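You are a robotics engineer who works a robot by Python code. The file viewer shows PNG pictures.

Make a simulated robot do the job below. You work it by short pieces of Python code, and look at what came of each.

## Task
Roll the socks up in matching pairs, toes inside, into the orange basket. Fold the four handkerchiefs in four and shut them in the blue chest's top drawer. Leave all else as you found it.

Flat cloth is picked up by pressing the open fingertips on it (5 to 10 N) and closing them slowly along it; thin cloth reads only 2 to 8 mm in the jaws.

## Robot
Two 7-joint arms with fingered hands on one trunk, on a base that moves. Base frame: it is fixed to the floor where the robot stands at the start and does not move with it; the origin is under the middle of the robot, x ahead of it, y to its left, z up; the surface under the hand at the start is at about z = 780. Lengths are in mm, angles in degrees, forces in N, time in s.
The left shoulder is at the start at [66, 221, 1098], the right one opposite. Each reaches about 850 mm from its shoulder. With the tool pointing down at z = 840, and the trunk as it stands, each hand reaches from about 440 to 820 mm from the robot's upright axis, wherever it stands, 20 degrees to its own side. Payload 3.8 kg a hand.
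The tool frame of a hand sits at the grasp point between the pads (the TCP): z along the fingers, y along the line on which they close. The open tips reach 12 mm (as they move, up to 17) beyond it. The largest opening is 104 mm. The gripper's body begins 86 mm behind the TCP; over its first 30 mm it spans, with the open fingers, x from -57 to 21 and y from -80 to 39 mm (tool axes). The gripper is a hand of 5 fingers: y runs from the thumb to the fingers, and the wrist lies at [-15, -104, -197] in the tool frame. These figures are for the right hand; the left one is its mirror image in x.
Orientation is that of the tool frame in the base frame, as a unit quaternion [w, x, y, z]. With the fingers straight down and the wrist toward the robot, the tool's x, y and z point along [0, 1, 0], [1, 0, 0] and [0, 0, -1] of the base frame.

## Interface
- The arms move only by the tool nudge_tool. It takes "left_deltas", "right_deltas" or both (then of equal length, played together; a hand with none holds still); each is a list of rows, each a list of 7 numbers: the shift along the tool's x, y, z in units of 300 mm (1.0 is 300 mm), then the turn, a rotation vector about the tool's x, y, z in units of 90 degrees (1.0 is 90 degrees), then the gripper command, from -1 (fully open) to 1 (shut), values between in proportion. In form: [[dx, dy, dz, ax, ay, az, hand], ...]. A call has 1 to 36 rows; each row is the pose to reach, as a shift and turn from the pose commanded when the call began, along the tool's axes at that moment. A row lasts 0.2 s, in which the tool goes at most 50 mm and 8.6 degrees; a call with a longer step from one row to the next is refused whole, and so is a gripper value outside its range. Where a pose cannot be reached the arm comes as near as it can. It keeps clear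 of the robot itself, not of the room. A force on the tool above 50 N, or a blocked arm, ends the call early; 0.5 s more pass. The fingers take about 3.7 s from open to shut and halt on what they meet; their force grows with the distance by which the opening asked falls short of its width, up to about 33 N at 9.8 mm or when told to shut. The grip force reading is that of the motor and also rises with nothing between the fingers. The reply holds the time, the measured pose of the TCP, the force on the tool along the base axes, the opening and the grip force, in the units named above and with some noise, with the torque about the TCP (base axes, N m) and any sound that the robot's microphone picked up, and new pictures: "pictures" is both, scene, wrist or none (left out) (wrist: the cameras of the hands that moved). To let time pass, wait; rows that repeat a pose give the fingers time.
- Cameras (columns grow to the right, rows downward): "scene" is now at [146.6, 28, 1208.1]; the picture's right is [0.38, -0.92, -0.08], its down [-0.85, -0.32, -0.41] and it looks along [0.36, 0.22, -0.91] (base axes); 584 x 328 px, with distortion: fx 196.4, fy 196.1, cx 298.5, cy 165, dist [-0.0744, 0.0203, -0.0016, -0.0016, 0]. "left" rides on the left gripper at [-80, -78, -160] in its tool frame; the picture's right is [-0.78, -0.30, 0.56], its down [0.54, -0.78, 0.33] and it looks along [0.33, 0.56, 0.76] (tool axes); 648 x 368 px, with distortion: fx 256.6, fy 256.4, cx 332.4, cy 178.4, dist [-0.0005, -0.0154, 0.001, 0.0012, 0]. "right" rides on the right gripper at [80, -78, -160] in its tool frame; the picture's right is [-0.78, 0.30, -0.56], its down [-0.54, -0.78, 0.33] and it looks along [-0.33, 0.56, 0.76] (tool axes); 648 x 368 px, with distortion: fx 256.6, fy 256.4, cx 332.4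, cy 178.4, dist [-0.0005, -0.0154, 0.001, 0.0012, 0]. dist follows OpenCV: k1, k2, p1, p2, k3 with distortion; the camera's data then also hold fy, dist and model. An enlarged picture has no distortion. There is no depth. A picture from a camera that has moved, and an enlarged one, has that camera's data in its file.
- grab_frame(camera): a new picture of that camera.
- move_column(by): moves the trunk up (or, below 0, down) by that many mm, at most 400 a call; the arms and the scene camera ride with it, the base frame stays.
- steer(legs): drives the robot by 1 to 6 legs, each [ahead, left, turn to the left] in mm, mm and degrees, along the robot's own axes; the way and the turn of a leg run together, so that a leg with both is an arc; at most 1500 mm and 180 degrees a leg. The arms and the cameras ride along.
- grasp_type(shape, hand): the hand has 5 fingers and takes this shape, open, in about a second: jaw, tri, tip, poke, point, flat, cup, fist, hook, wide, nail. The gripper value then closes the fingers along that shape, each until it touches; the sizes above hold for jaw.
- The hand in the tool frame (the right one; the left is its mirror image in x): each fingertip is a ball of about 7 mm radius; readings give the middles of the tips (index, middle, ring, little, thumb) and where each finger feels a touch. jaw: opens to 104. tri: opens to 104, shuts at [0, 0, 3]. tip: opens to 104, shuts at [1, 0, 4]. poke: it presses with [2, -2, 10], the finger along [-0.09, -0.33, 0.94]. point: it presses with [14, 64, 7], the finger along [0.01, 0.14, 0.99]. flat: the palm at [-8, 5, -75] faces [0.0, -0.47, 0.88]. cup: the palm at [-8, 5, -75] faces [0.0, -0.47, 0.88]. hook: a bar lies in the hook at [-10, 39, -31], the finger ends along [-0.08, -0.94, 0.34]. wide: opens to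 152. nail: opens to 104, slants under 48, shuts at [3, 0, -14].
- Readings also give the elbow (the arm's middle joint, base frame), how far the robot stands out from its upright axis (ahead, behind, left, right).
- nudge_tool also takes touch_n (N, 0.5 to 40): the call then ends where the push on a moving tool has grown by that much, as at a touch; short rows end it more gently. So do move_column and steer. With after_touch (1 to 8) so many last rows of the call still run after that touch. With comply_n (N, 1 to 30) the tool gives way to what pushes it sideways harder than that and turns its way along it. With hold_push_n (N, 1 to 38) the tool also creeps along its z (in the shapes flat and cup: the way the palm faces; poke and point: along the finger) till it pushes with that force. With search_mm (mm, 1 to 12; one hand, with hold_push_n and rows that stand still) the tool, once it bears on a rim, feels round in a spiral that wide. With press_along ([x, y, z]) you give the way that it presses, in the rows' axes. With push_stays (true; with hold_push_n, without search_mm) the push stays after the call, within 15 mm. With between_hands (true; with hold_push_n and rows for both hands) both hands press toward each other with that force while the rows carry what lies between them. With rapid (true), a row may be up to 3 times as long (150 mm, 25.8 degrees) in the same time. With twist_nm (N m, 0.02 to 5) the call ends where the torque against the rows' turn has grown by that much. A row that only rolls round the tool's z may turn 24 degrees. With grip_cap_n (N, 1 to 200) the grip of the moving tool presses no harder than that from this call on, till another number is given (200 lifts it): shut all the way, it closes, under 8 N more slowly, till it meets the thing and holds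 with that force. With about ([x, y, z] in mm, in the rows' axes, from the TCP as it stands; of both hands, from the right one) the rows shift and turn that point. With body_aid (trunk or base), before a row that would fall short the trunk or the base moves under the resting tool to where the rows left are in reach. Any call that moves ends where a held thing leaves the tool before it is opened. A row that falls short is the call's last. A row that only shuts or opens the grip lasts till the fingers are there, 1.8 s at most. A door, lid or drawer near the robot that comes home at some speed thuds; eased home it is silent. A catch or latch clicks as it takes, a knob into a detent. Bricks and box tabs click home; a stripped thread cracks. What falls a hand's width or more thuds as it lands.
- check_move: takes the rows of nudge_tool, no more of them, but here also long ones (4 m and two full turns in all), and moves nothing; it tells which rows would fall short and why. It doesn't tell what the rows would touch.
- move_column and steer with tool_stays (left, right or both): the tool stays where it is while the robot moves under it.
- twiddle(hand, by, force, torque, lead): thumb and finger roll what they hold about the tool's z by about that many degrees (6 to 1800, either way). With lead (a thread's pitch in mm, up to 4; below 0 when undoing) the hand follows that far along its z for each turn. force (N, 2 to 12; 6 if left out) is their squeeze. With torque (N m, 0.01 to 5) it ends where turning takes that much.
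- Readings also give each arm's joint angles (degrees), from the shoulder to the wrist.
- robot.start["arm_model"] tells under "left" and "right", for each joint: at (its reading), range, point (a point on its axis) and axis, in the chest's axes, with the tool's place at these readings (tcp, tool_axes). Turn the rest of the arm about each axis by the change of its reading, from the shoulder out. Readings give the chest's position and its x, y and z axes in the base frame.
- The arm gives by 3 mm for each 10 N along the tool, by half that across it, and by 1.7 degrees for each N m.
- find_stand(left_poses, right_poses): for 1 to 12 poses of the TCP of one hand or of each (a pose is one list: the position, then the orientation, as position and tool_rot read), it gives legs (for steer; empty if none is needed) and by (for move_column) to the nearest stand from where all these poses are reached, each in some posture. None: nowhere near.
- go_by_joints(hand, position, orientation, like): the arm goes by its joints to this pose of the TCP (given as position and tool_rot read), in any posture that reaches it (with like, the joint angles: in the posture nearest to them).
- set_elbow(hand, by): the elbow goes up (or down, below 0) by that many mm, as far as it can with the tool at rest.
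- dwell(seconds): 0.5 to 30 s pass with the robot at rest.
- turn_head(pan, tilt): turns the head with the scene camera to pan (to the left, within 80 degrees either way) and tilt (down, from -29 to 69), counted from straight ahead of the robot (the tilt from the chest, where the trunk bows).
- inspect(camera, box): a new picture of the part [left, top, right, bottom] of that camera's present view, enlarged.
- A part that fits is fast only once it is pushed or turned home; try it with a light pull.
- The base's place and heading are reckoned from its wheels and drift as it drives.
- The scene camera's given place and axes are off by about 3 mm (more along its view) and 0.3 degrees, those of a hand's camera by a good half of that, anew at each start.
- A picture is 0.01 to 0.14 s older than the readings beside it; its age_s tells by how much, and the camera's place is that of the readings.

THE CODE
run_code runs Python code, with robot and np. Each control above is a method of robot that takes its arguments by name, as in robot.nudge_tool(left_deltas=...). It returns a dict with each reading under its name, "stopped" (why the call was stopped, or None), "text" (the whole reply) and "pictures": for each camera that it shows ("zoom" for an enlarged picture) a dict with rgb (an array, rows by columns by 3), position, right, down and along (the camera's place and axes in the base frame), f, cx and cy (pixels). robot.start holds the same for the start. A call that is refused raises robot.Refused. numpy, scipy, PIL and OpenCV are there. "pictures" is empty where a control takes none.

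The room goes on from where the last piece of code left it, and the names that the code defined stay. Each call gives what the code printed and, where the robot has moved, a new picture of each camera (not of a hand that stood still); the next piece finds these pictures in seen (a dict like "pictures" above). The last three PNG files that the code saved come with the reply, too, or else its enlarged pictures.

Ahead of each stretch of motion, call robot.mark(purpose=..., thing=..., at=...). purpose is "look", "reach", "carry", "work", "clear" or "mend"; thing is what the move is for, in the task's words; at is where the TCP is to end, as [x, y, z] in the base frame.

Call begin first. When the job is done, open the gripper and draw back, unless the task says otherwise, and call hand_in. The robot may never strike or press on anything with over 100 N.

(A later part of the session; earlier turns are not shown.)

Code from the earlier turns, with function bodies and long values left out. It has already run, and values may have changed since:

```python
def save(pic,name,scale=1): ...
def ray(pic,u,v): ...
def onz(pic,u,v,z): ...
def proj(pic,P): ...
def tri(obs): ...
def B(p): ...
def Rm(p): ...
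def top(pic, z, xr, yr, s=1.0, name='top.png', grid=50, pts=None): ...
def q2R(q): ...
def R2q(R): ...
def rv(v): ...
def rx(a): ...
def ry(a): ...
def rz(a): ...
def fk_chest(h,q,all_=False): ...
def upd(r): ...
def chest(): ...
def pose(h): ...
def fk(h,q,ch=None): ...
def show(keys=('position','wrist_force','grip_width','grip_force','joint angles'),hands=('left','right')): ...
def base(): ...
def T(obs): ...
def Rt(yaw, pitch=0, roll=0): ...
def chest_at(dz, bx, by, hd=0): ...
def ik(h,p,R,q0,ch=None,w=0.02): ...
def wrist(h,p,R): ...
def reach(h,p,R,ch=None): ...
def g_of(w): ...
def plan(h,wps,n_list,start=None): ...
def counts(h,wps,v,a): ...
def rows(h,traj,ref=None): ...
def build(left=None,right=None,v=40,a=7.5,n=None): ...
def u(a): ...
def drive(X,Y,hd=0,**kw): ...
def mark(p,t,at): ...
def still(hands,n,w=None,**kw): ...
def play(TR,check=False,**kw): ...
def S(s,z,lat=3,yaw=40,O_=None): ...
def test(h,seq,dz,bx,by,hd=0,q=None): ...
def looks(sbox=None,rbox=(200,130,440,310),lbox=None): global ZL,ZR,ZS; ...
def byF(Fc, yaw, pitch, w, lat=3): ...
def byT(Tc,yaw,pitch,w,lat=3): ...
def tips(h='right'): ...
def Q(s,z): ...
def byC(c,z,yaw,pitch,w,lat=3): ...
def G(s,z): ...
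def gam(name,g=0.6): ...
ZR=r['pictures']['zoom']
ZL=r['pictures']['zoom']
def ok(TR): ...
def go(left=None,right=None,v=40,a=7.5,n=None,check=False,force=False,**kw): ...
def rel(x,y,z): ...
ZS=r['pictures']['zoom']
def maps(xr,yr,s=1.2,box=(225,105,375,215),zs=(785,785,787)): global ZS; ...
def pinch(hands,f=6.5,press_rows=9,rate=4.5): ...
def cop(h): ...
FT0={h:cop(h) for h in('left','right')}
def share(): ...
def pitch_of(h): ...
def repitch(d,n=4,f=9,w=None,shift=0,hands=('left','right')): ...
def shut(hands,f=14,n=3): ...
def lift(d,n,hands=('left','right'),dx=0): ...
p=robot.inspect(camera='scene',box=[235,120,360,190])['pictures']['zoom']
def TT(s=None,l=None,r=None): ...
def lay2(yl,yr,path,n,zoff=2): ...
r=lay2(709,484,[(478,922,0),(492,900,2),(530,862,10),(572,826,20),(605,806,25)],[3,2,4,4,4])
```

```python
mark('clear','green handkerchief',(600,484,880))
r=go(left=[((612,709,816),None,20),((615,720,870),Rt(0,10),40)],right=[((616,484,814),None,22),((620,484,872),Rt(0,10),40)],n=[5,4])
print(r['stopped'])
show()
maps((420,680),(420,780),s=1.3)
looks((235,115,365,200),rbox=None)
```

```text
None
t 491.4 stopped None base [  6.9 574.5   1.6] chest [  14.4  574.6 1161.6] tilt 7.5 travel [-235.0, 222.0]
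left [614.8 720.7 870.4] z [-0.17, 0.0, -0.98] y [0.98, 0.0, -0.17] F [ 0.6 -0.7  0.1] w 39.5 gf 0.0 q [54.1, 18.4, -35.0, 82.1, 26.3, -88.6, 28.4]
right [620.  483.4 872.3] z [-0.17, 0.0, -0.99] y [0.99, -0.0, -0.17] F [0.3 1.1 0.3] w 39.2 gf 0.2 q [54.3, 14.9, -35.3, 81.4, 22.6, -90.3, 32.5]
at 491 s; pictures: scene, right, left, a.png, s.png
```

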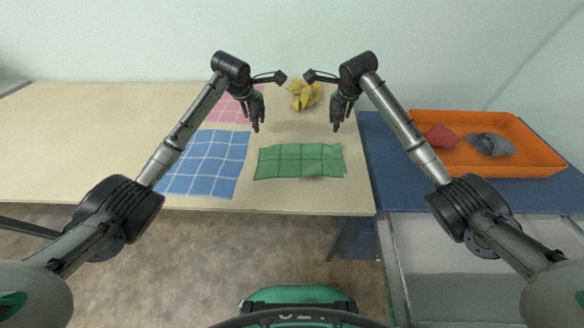

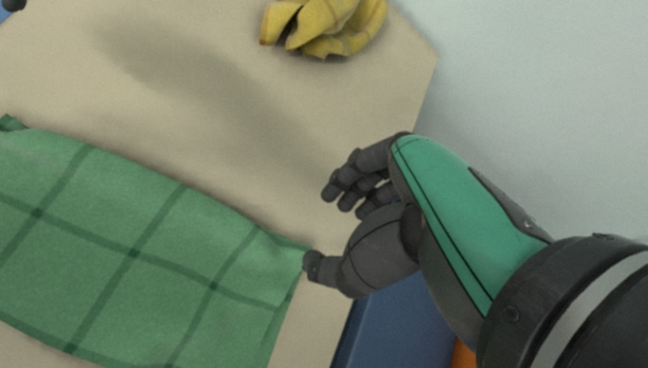

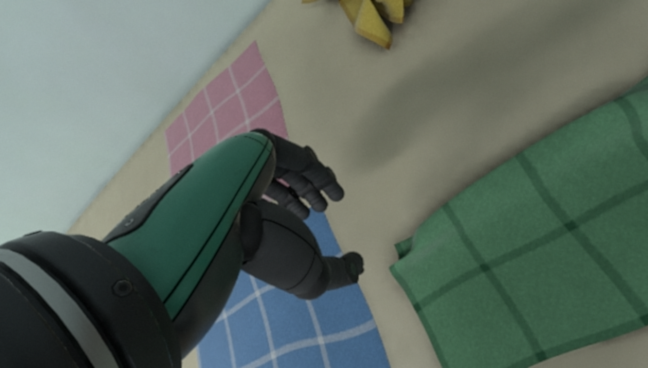

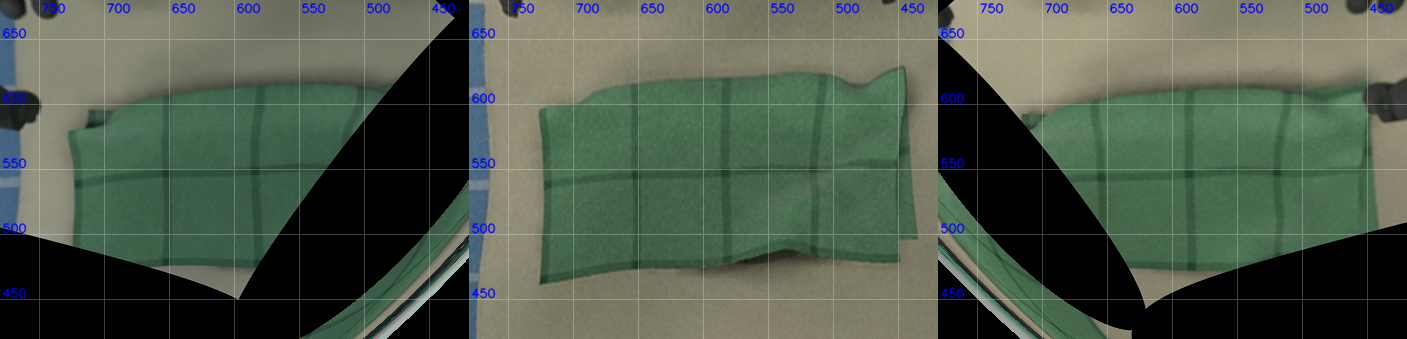

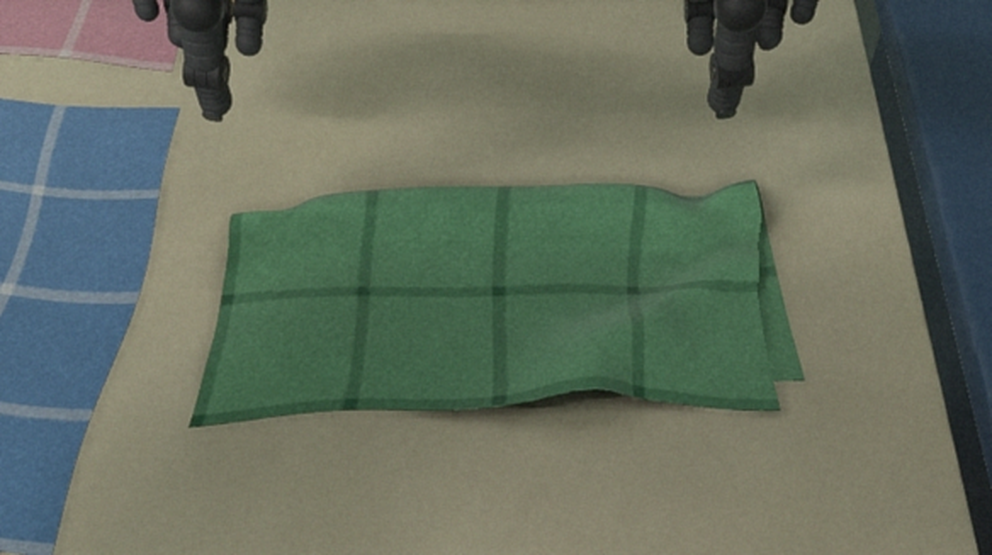

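```python
mark('reach','blue handkerchief',(540,792,797))
r=drive(7,905,0)
print(r['stopped']); show()
maps((370,730),(720,1090),s=1.25)
```

```text
None
t 494.1 stopped None base [  7.3 901.8   0.1] chest [  17.4  902.9 1161.6] tilt 7.5 travel [-234.0, 222.0]
left [ 621.5 1033.4  870. ] z [-0.17, 0.01, -0.98] y [0.98, -0.02, -0.17] F [-0.4 -0.7  0.4] w 39.5 gf 0.1 q [54.2, 18.3, -35.1, 81.9, 26.2, -88.7, 28.4]
right [620.3 796.4 871.8] z [-0.18, 0.0, -0.98] y [0.98, -0.03, -0.18] F [0.5 1.  0.7] w 39.2 gf 0.0 q [54.4, 14.8, -35.3, 81.3, 22.6, -90.4, 32.4]
at 494 s; pictures: scene, right, left, a.png
```

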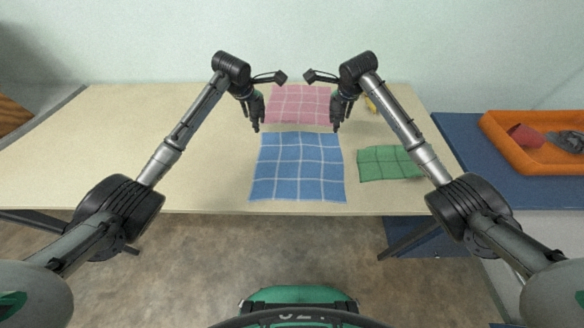

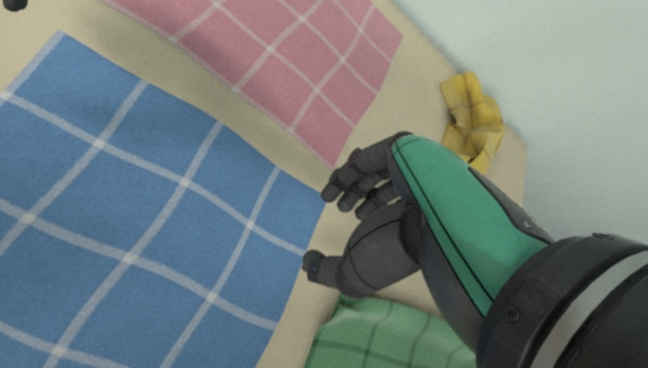

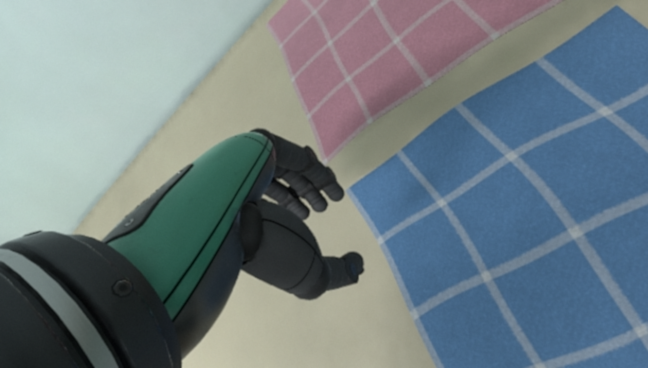

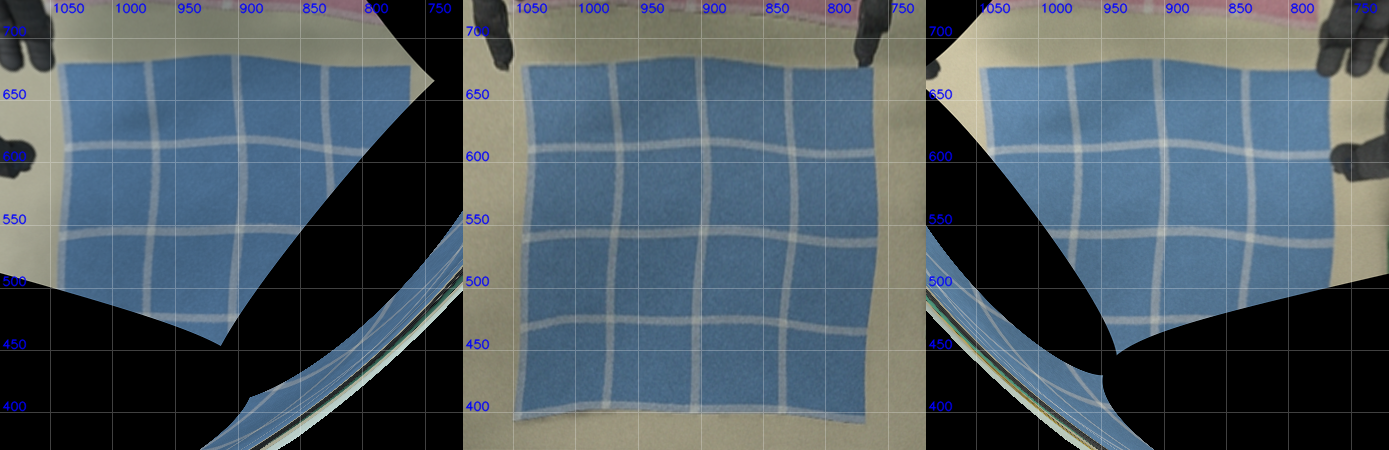

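```python
def press2(pl,pr,yaw,w,pitch=0.2,f=14,n0=7,zl=794,zr=796):
    R0=Rt(yaw,pitch)
    r=go(left=[((pl[0],pl[1],zl+14),R0,w)],right=[((pr[0],pr[1],zr+14),R0,w)],n=[n0])
    for h in('left','right'): FT0[h]=cop(h)
    r=go(left=[((pl[0],pl[1],zl),R0,w)],right=[((pr[0],pr[1],zr),R0,w)],n=[2])
    r=still(['left','right'],4,hold_push_n=f)
    print(r['stopped']); share(); return r
press2((544,1016),(535,791),-2,46)
show()
looks(None,rbox=(240,140,420,310),lbox=(228,140,408,310))
```

```text
>> ['left_touch: [-, -, -, -, [-3.1, -36.0, 11.7]]']
None
left [ 543.7 1015.   794.9] Fz 13.7 CoP tool x,y [6.  7.9] tips z [791.7 790.7 795.7 791.7]
right [534.7 790.8 796.9] Fz 14.6 CoP tool x,y [-3.1 -1.6] tips z [793.1 792.4 797.1 793.9]
t 499.3 stopped None base [  7.4 901.4   0.1] chest [  14.5  901.5 1161.8] tilt 7.3 travel [-234.0, 222.0]
left [ 543.7 1015.   794.9] z [0.01, 0.0, -1.0] y [1.0, -0.04, 0.01] F [-1.  -0.7 14.2] w 45.3 gf 0.1 q [32.2, 26.7, -38.4, 104.5, 13.1, -76.8, 39.7]
right [534.7 790.8 796.9] z [0.01, 0.0, -1.0] y [1.0, -0.04, 0.01] F [ 0.7 -0.  15.1] w 46.6 gf 0.0 q [30.9, 25.5, -38.2, 106.5, 9.5, -80.4, 44.1]
at 499 s; pictures: scene, right, left, r.png, l.png
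```

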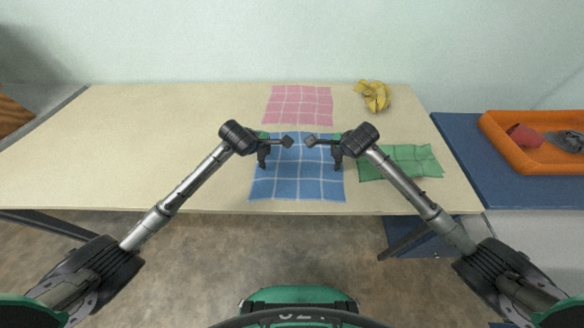

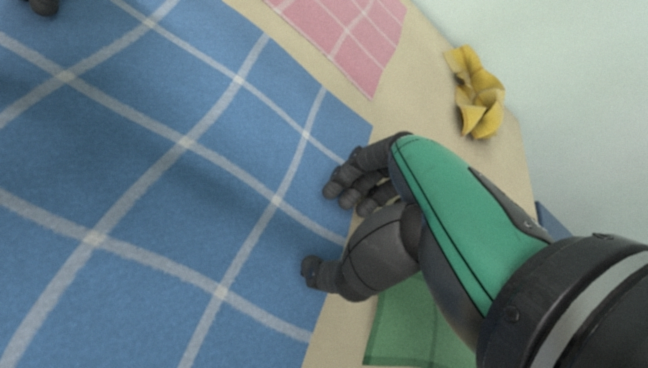

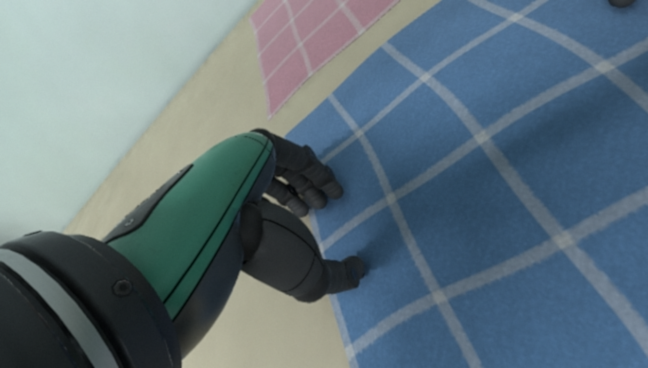

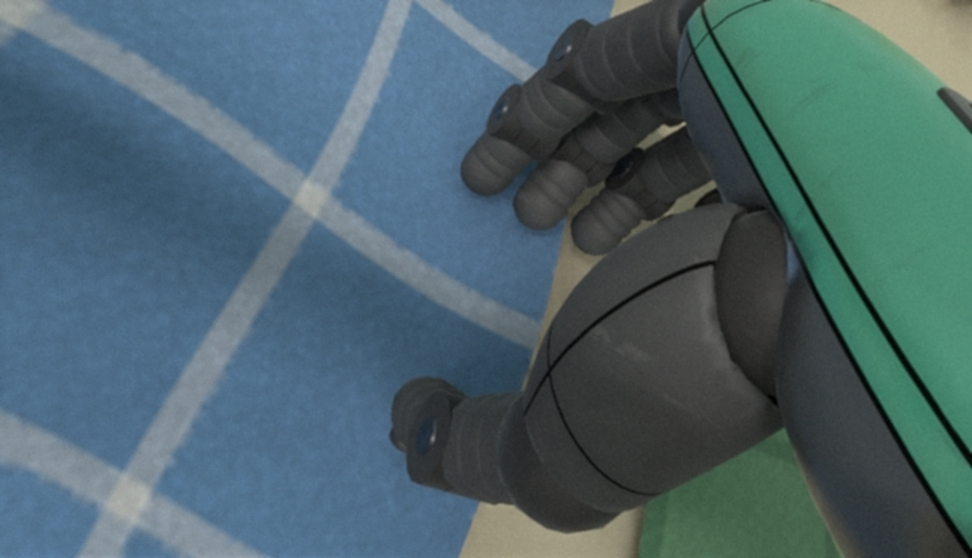

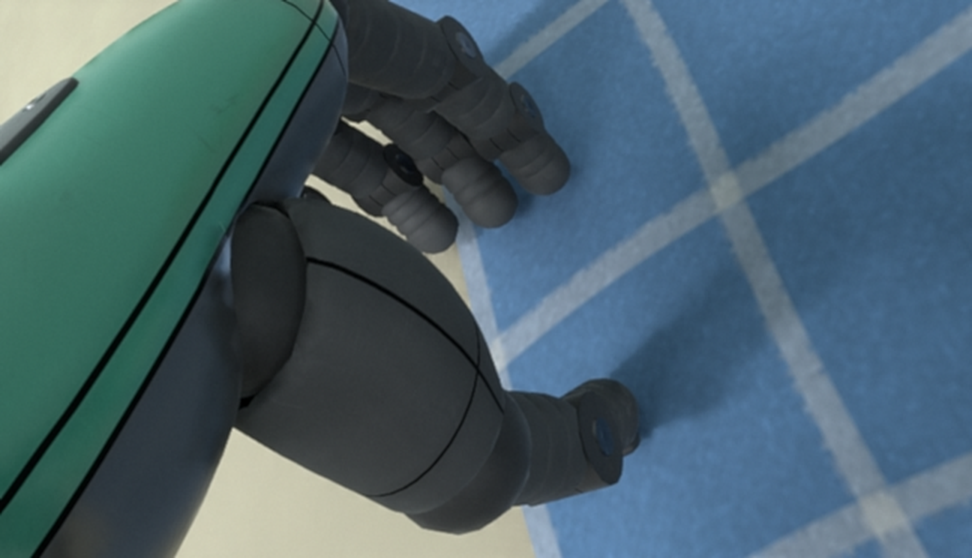

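```python
mark('work','blue handkerchief: first fold',(500,791,950))
r=shut(['left','right'],f=14)
show()
looks((225,105,375,215),rbox=(200,130,440,310),lbox=(208,130,448,310))
```

```text
shut [('left', 0.0, 33.1, 13.6, np.float64(793.4)), ('right', 0.0, 33.4, 13.4, np.float64(796.1))] 502.9
t 502.9 stopped None base [  7.4 901.4   0.1] chest [  14.6  901.7 1161.8] tilt 7.3 travel [-234.0, 222.0]
left [ 542.8 1014.2  793.4] z [0.01, -0.0, -1.0] y [1.0, -0.04, 0.01] F [-1.8 -2.1 13.6] w 0.0 gf 33.1 q [32.2, 26.6, -38.4, 104.4, 13.3, -76.7, 39.7]
right [533.8 792.4 796.1] z [0.0, 0.01, -1.0] y [1.0, -0.04, 0.0] F [-0.4  2.9 13.4] w 0.0 gf 33.4 q [30.9, 25.4, -38.2, 106.4, 9.8, -80.5, 44.0]
at 503 s; pictures: scene, right, left, s.png, r.png, l.png
```

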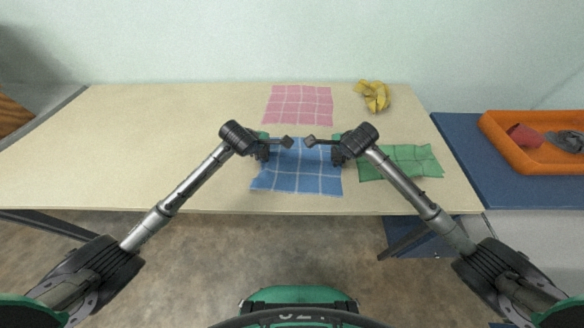

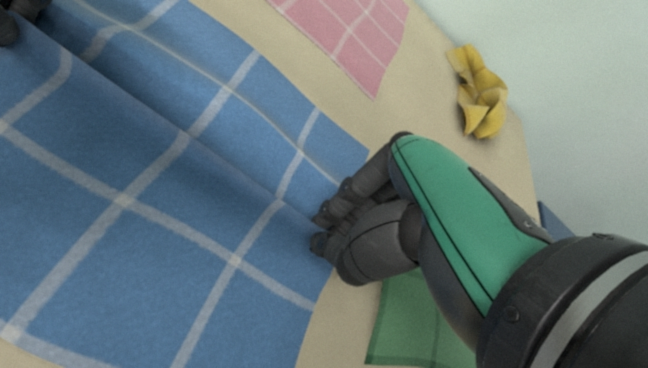

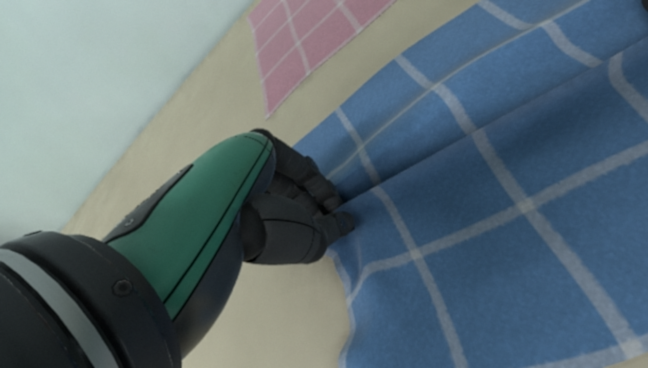

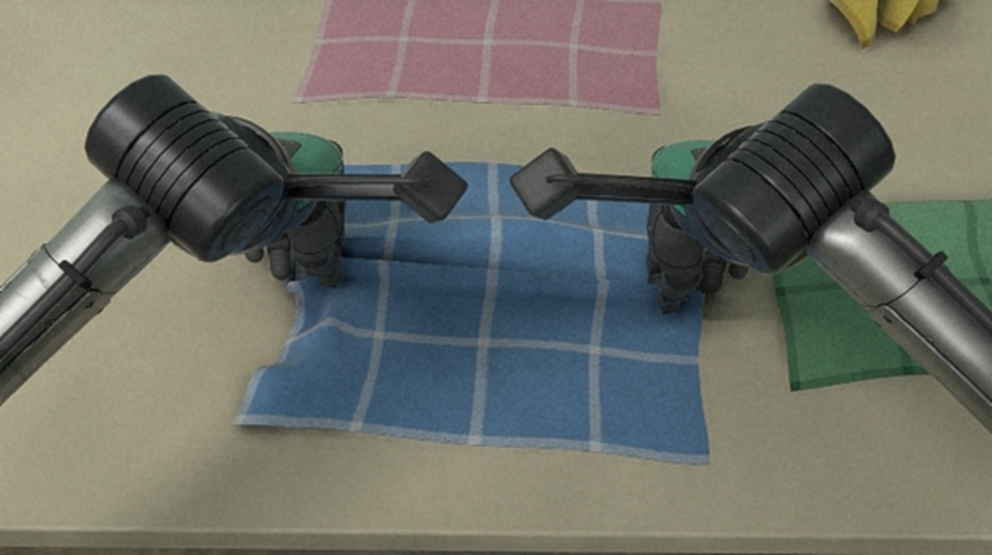

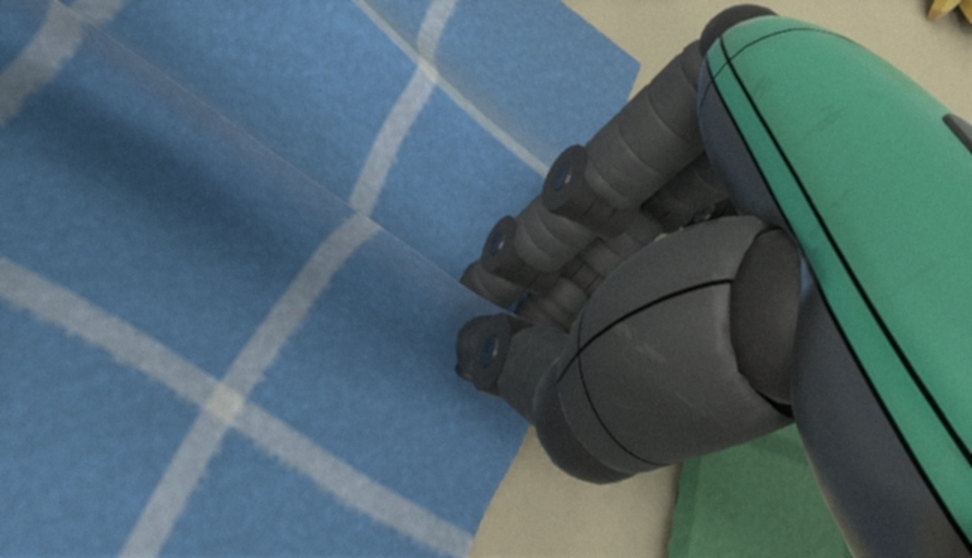

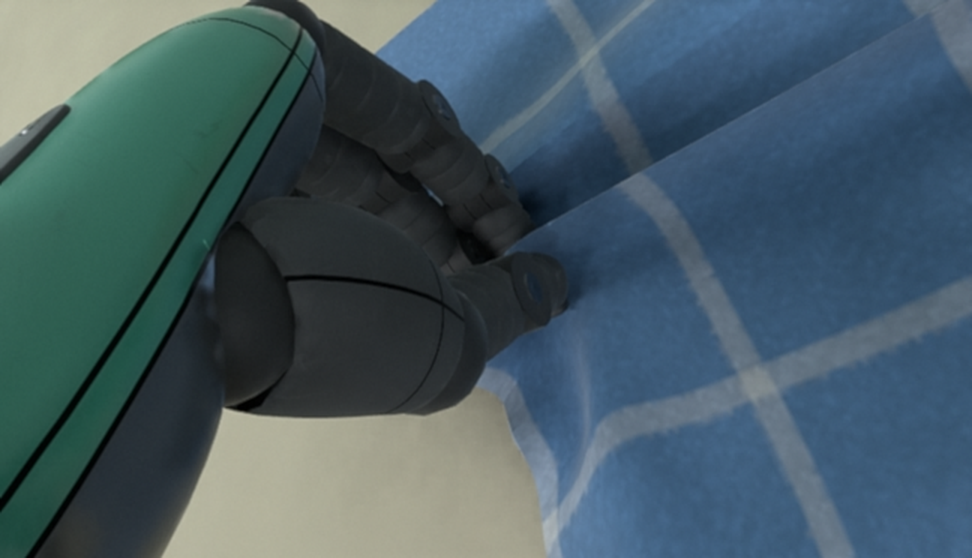

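```python
r=lift(45,5)
print(r['stopped'])
show(); print(tips('left')); print(tips('right'))
looks((225,105,375,215),rbox=(200,130,440,310),lbox=(208,130,448,310))
```

```text
None
t 504.3 stopped None base [  7.3 901.4   0.1] chest [  17.2  901.4 1161.7] tilt 7.5 travel [-234.0, 222.0]
left [ 543.2 1014.   830.5] z [-0.0, -0.0, -1.0] y [1.0, -0.04, -0.0] F [-0.5 -3.2  0.2] w 0.0 gf 32.5 q [34.9, 26.4, -36.8, 107.8, 15.7, -83.1, 38.7]
right [533.9 791.1 832.6] z [-0.0, 0.0, -1.0] y [1.0, -0.04, -0.0] F [0.8 3.9 0.3] w 0.0 gf 33.5 q [33.3, 25.2, -36.5, 109.9, 11.9, -86.5, 42.8]
[[ 559.7 1010.5  827.4]
 [ 534.  1024.4  832.7]
 [ 547.6 1040.6  830.2]
 [ 549.8 1057.4  841.9]
 [ 547.8 1007.3  830.7]]
[[532.5 796.6 829.9]
 [533.3 779.8 829.2]
 [533.5 763.4 832. ]
 [534.7 748.4 843.3]
 [522.3 791.9 830.6]]
at 505 s; pictures: scene, right, left, s.png, r.png, l.png
```

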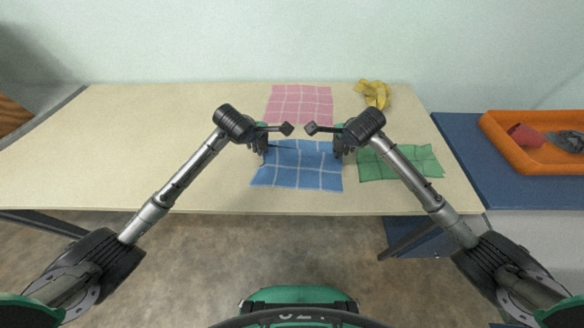

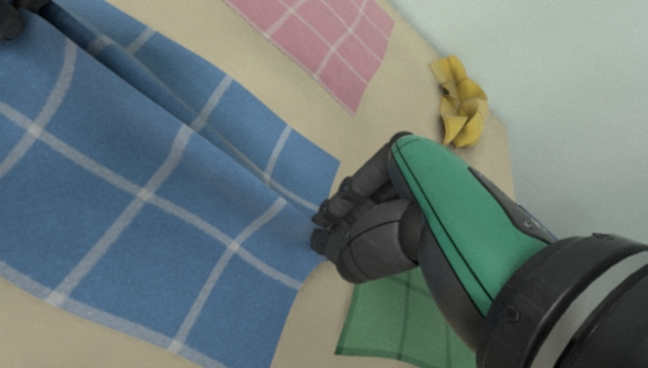

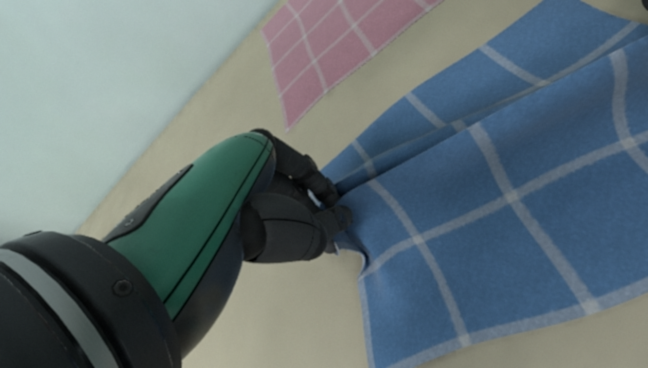

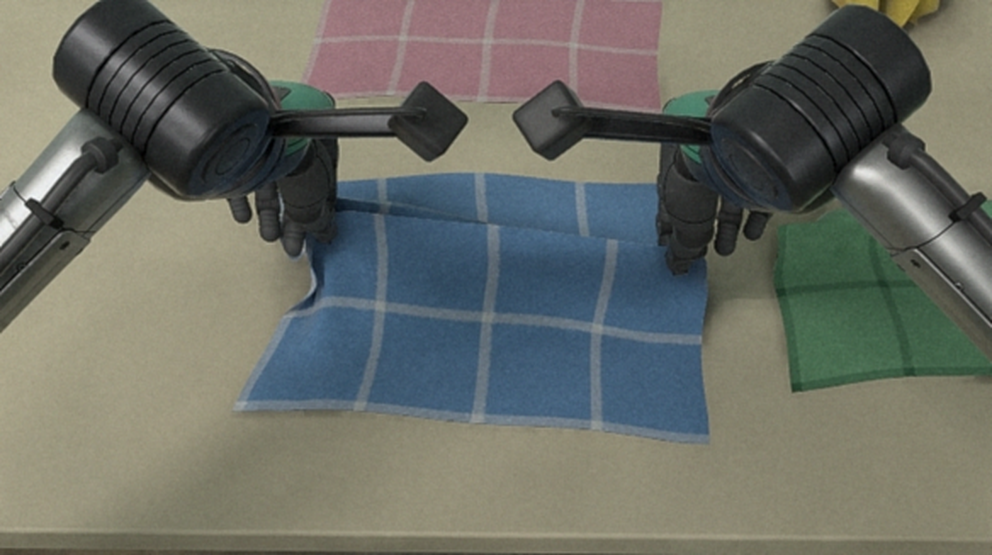

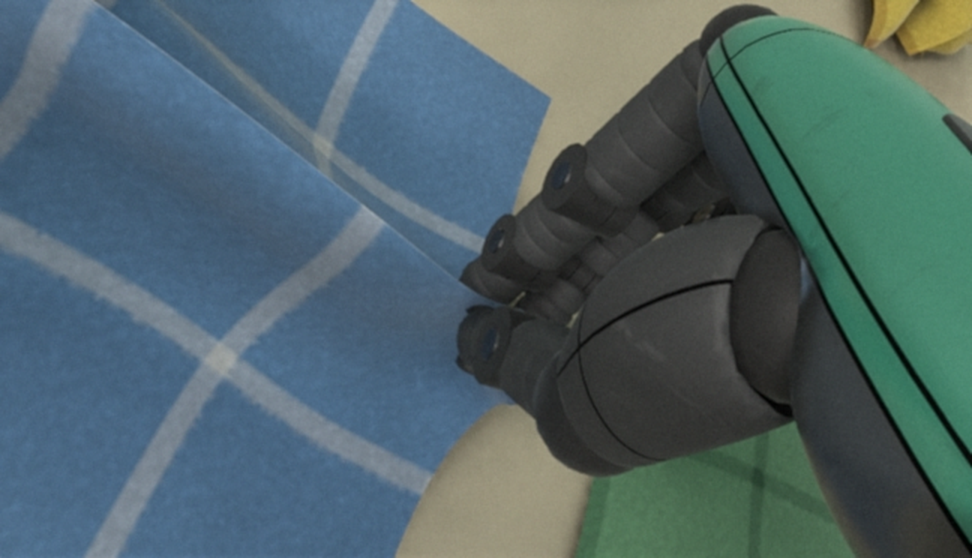

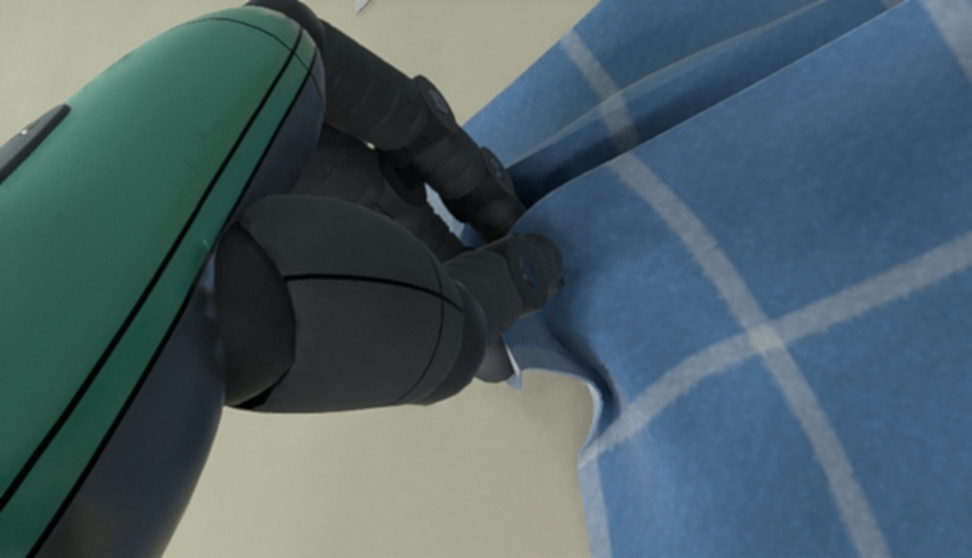

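```python
R0=Rt(0,0)
r=go(left=[((535,1012.5,895),R0,0),((490,1012.5,945),R0,0)],right=[((530,792,897),R0,0),((490,792,947),R0,0)],n=[5,5])
print(r['stopped'])
show()
looks((205,75,395,215),rbox=(60,60,440,360),lbox=(208,60,588,360))
```

```text
None
t 510.6 stopped None base [  7.3 901.4   0.1] chest [  17.4  901.4 1161.7] tilt 7.5 travel [-234.0, 222.0]
left [ 490.5 1013.6  944.7] z [0.0, 0.01, -1.0] y [1.0, 0.0, 0.0] F [-0.4 -1.8  0.4] w 0.0 gf 33.1 q [40.5, 25.5, -32.2, 124.4, 19.5, -105.8, 41.5]
right [490.3 791.7 947. ] z [-0.0, -0.0, -1.0] y [1.0, -0.0, -0.0] F [0.4 1.9 0.5] w 0.0 gf 33.3 q [40.2, 24.6, -31.5, 124.5, 19.0, -106.5, 40.8]
at 512 s; pictures: scene, right, left, s.png, r.png, l.png
```

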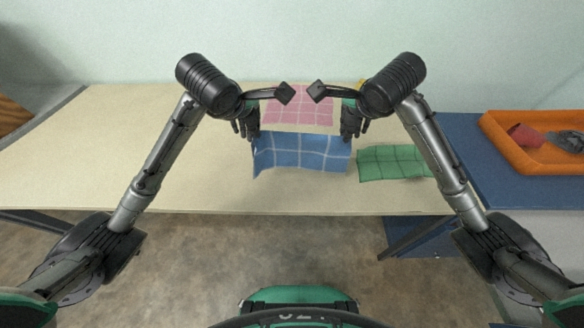

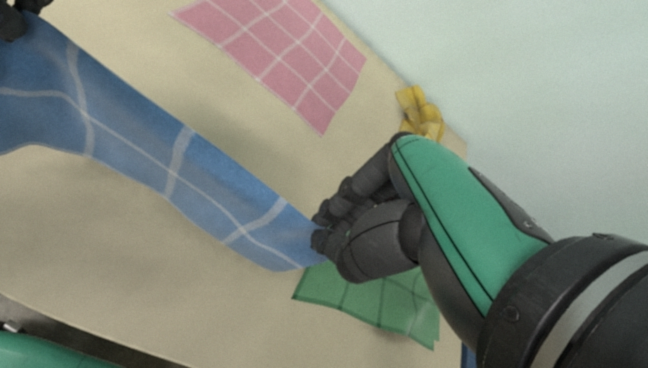

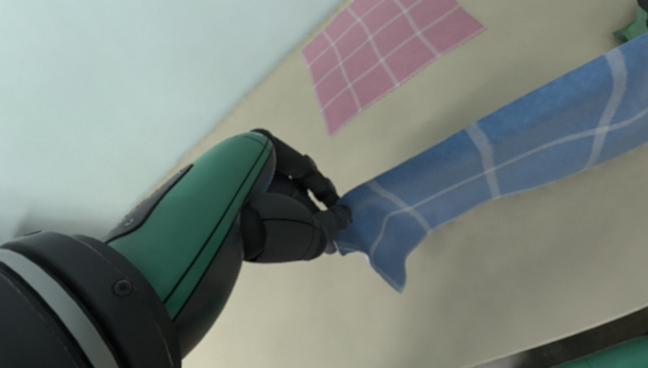

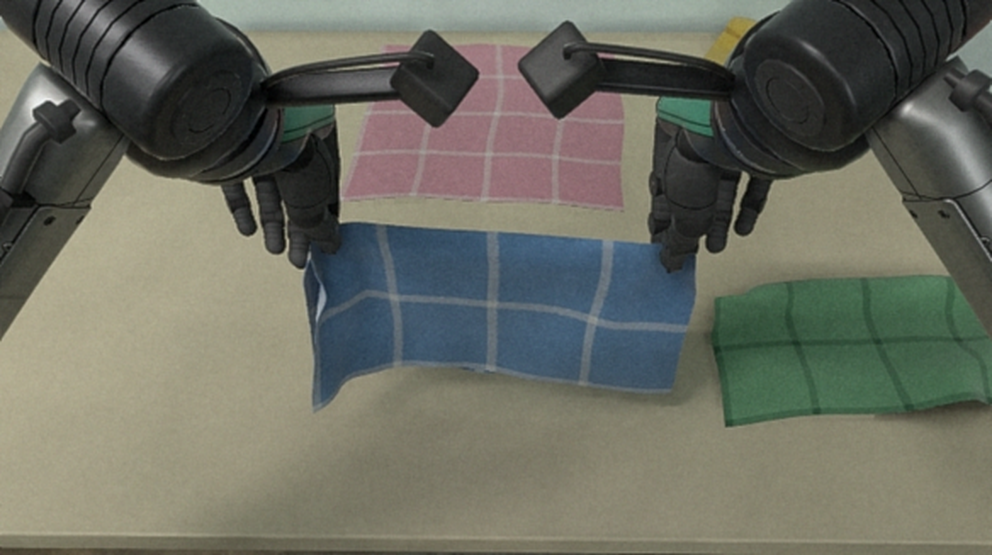

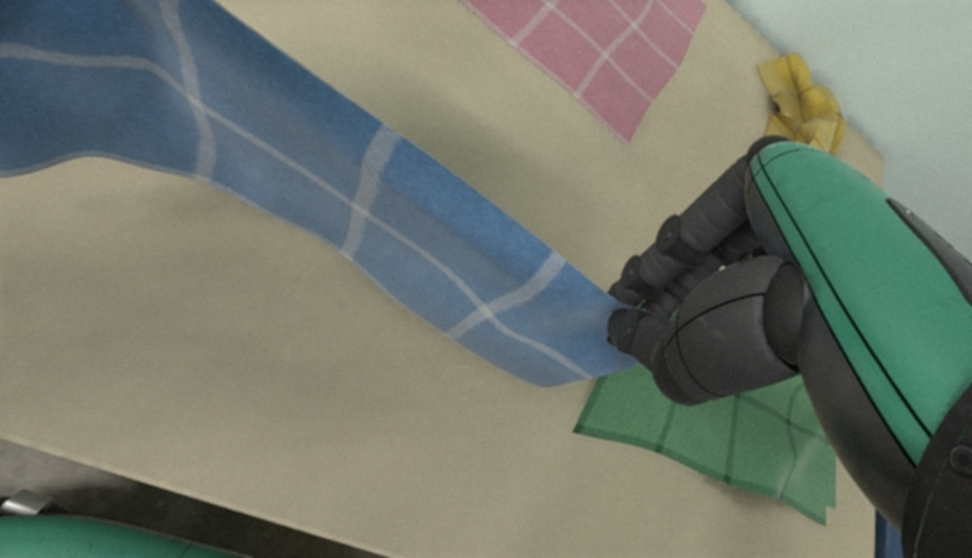

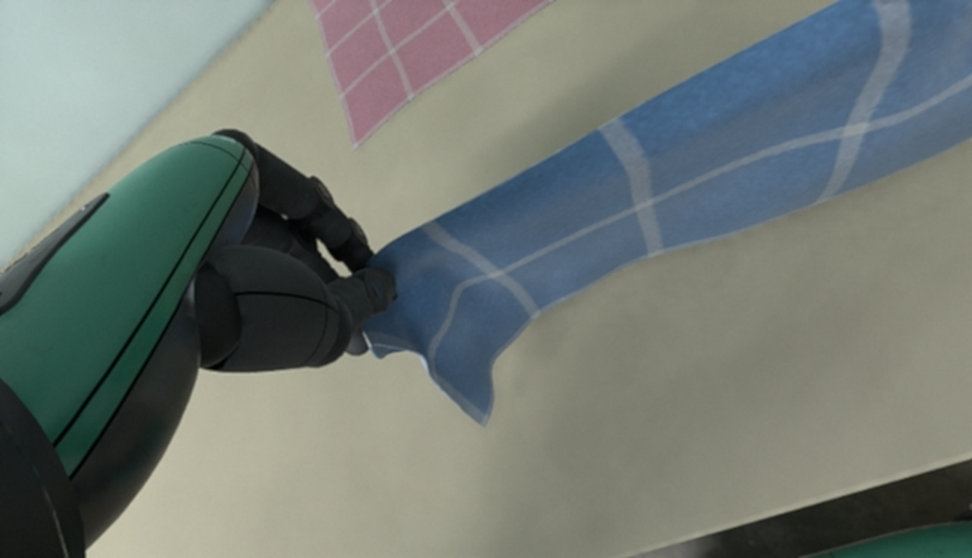

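```python
print(TT((492,368),(655,251),(347,252)), TT((492,302),(645,205),(360,210)), TT((492,233),(610,124),(392,131)), TT(s=(315,411),l=(486,425)))
mark('work','blue handkerchief: lay the first fold down',(605,792,807))
r=lay2(1013,792,[(478,922,0),(492,900,2),(530,862,10),(572,826,20),(608,806,25)],[3,2,4,4,4])
print(r['stopped'])
show()
looks((215,95,385,215),rbox=(60,60,440,360),lbox=(208,60,588,360))
```

```text
(array([490.9, 902.7, 821. ]), [2.2, 1.9, 2.6]) (array([488.3, 902. , 898. ]), [1.1, 1.3, 1.3]) (array([498.7, 902.2, 951.9]), [1.1, 1.1, 1.1]) (array([ 449. , 1029. ,  823.1]), [0.1, 0.1])
None
t 515.5 stopped None base [  7.4 901.4   0.1] chest [  17.5  901.4 1162.2] tilt 7.5 travel [-234.0, 222.0]
left [ 607.7 1012.5  806. ] z [-0.43, -0.0, -0.9] y [0.9, -0.01, -0.43] F [-0.5 -2.9  1. ] w 0.0 gf 32.5 q [57.7, 9.4, -35.4, 61.3, 27.9, -90.5, 24.8]
right [609.1 793.1 808.1] z [-0.42, -0.0, -0.91] y [0.91, 0.0, -0.42] F [0.8 3.1 0.7] w 0.0 gf 33.2 q [57.6, 9.0, -34.7, 61.5, 27.0, -90.8, 24.7]
at 515 s; pictures: scene, right, left, s.png, r.png, l.png
```

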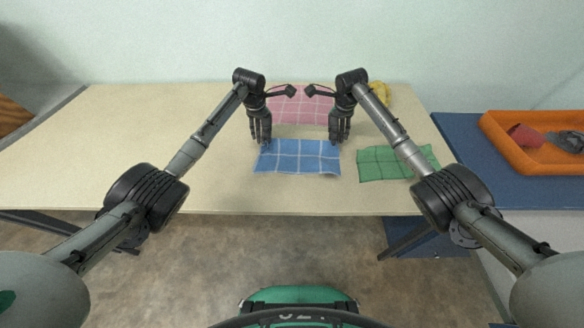

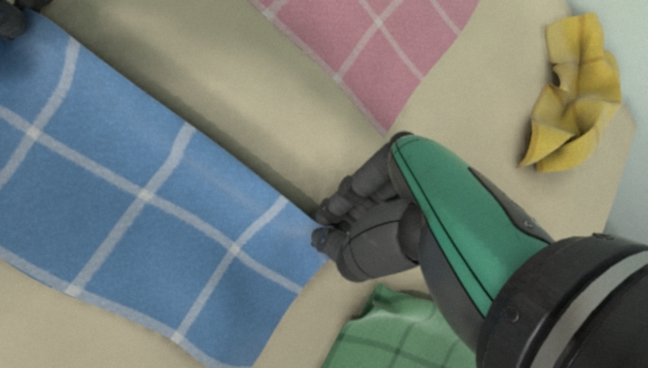

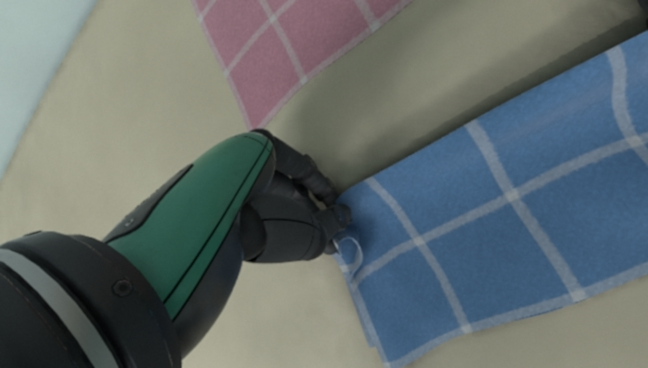

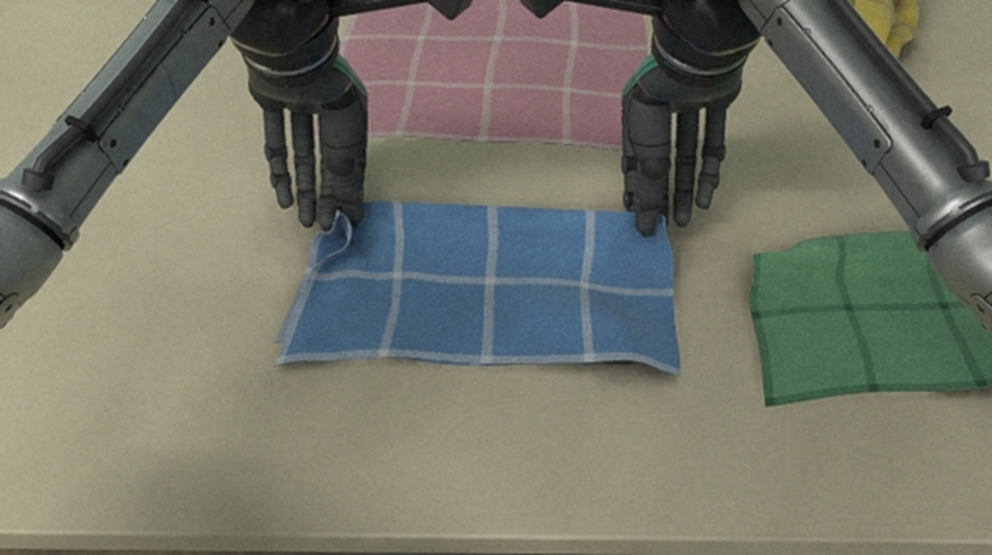

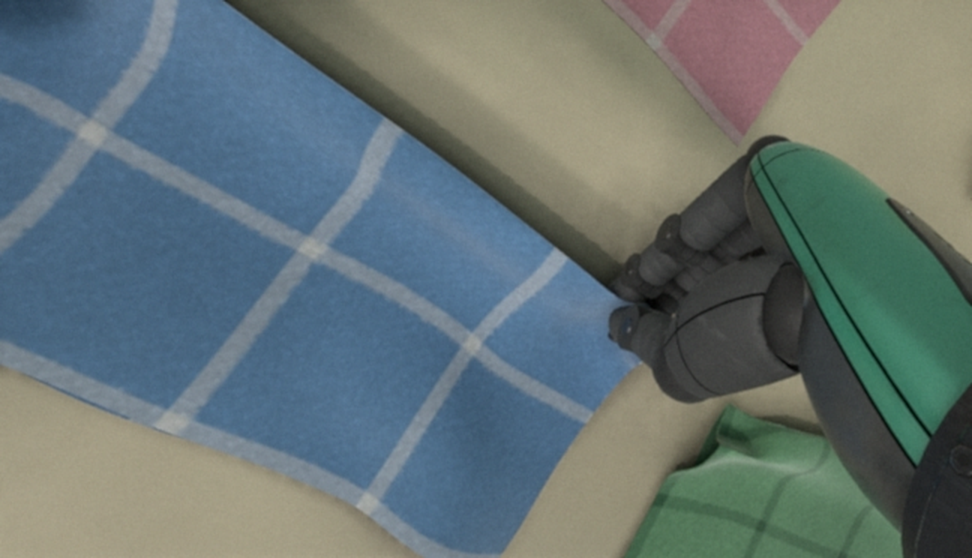

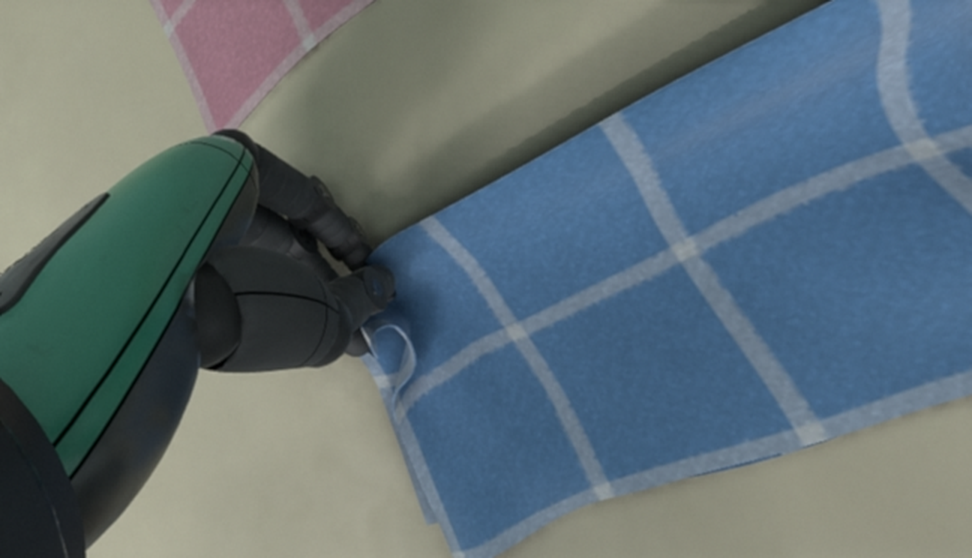

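```python
mark('clear','blue handkerchief',(620,792,872))
r=go(left=[((619,1015,812),None,24),((624,1040,822),None,32),((622,1040,870),Rt(0,10),46)],right=[((620,792,814),None,24),((624,788,826),None,32),((622,788,872),Rt(0,10),46)],n=[6,2,3])
print(r['stopped'])
show()
maps((420,680),(720,1080),s=1.3)
looks((235,115,365,200),rbox=None)
```

```text
None
t 518.2 stopped None base [  7.4 901.4   0.1] chest [  17.7  901.4 1162.2] tilt 7.5 travel [-234.0, 222.0]
left [ 621.9 1040.8  869.5] z [-0.17, 0.0, -0.99] y [0.99, 0.0, -0.17] F [ 0.2 -0.6  0.3] w 43.5 gf 0.0 q [52.7, 18.0, -32.8, 82.6, 24.2, -89.0, 28.0]
right [621.  787.1 871.9] z [-0.17, 0.0, -0.99] y [0.99, -0.0, -0.17] F [0.3 1.3 0.2] w 44.7 gf 0.1 q [53.3, 15.1, -33.5, 81.8, 22.4, -90.0, 29.8]
at 518 s; pictures: scene, right, left, a.png, s.png
```

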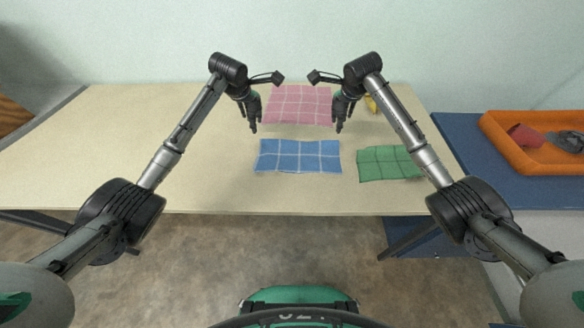

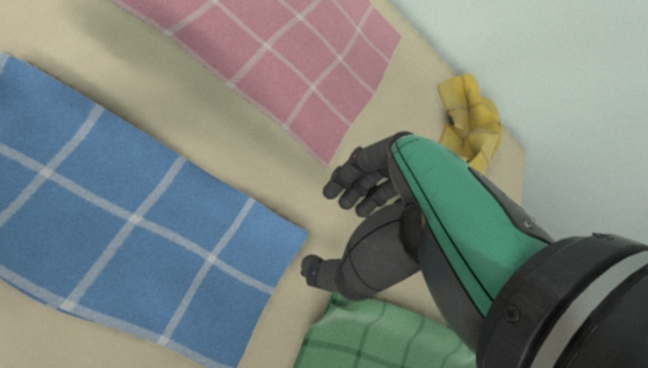

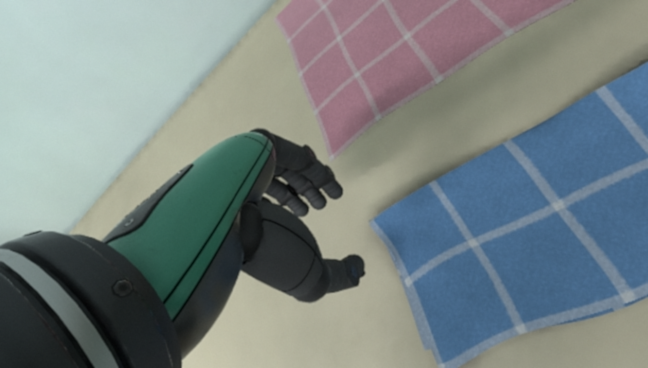

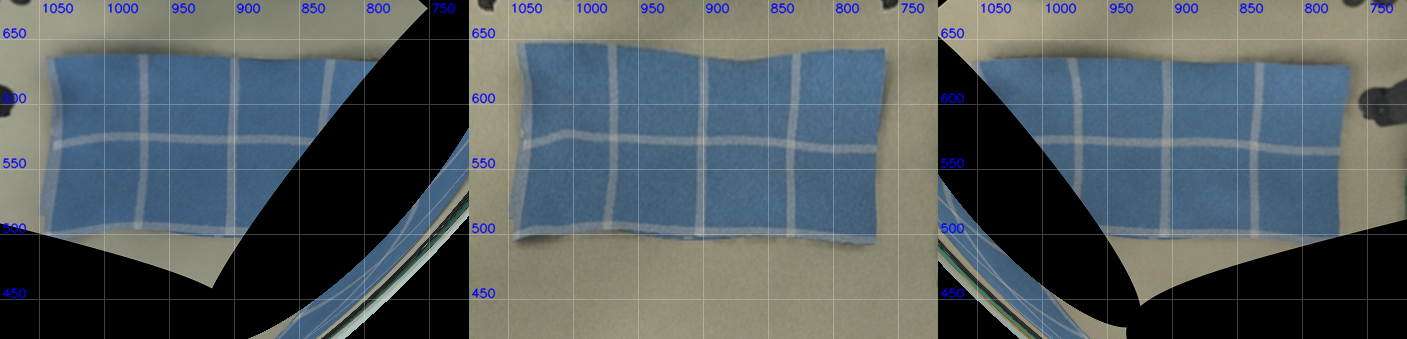

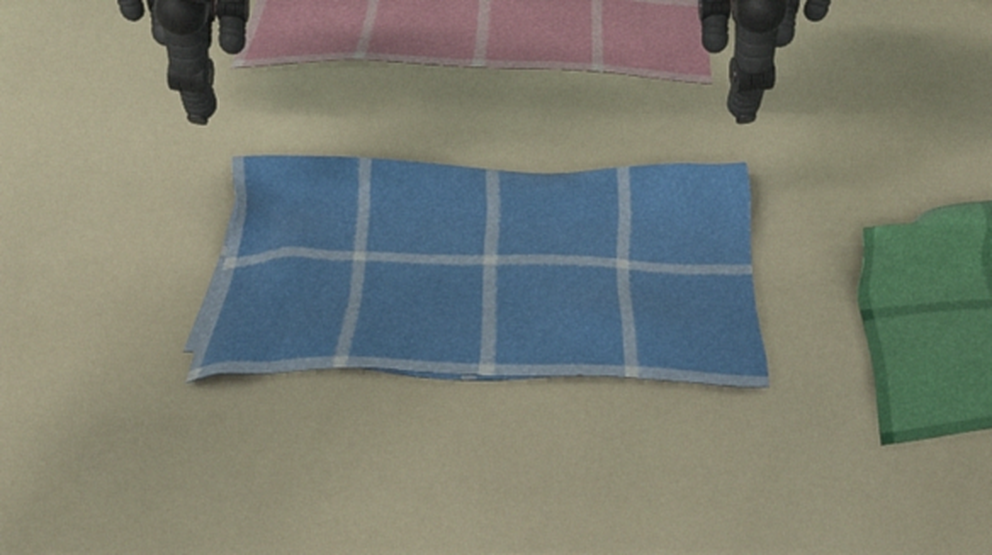

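```python
mark('reach','blue and green handkerchiefs: middle of each strip',(565,903,800))
r=drive(15,743,0)
print(r['stopped']); show()
try:
    r=go(left=[((566,903,830),Rt(-90,0),50)],right=[((540,582,832),Rt(90,0),50)],check=True)
    print(r if not isinstance(r,dict) else r.get('text'))
except Exception as e: print(e)
maps((420,680),(420,1080),s=0.75,box=(190,105,410,215))
```

```text
None
t 520.0 stopped None base [ 14.4 748.9  -0.2] chest [  24.   746.3 1162.3] tilt 7.5 travel [-235.0, 222.0]
left [628.9 882.1 869.9] z [-0.17, 0.01, -0.99] y [0.99, -0.0, -0.17] F [-0.1 -0.6  0.3] w 43.5 gf 0.1 q [52.8, 17.9, -32.8, 82.5, 24.3, -89.1, 28.0]
right [627.  629.1 871.9] z [-0.17, 0.01, -0.99] y [0.99, -0.01, -0.17] F [0.4 0.7 0.4] w 44.7 gf 0.1 q [53.4, 15.0, -33.5, 81.7, 22.4, -90.1, 29.7]
13 rows: ['every row is in reach']
every row is in reach
left fingertips at the last pose, as now bent (base frame): [[245.0, 1008.0, 826.0], [261.0, 1014.0, 826.0], [278.0, 1018.0, 830.0], [291.0, 1021.0, 842.0], [231.0, 1067.0, 827.0]]
right fingertips at the last pose, as now bent (base frame): [[305.0, 753.0, 828.0], [321.0, 759.0, 828.0], [337.0, 764.0, 832.0], [351.0, 771.0, 844.0], [331.0, 697.0, 830.0]]
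at 520 s; pictures: scene, right, left, a.png
```

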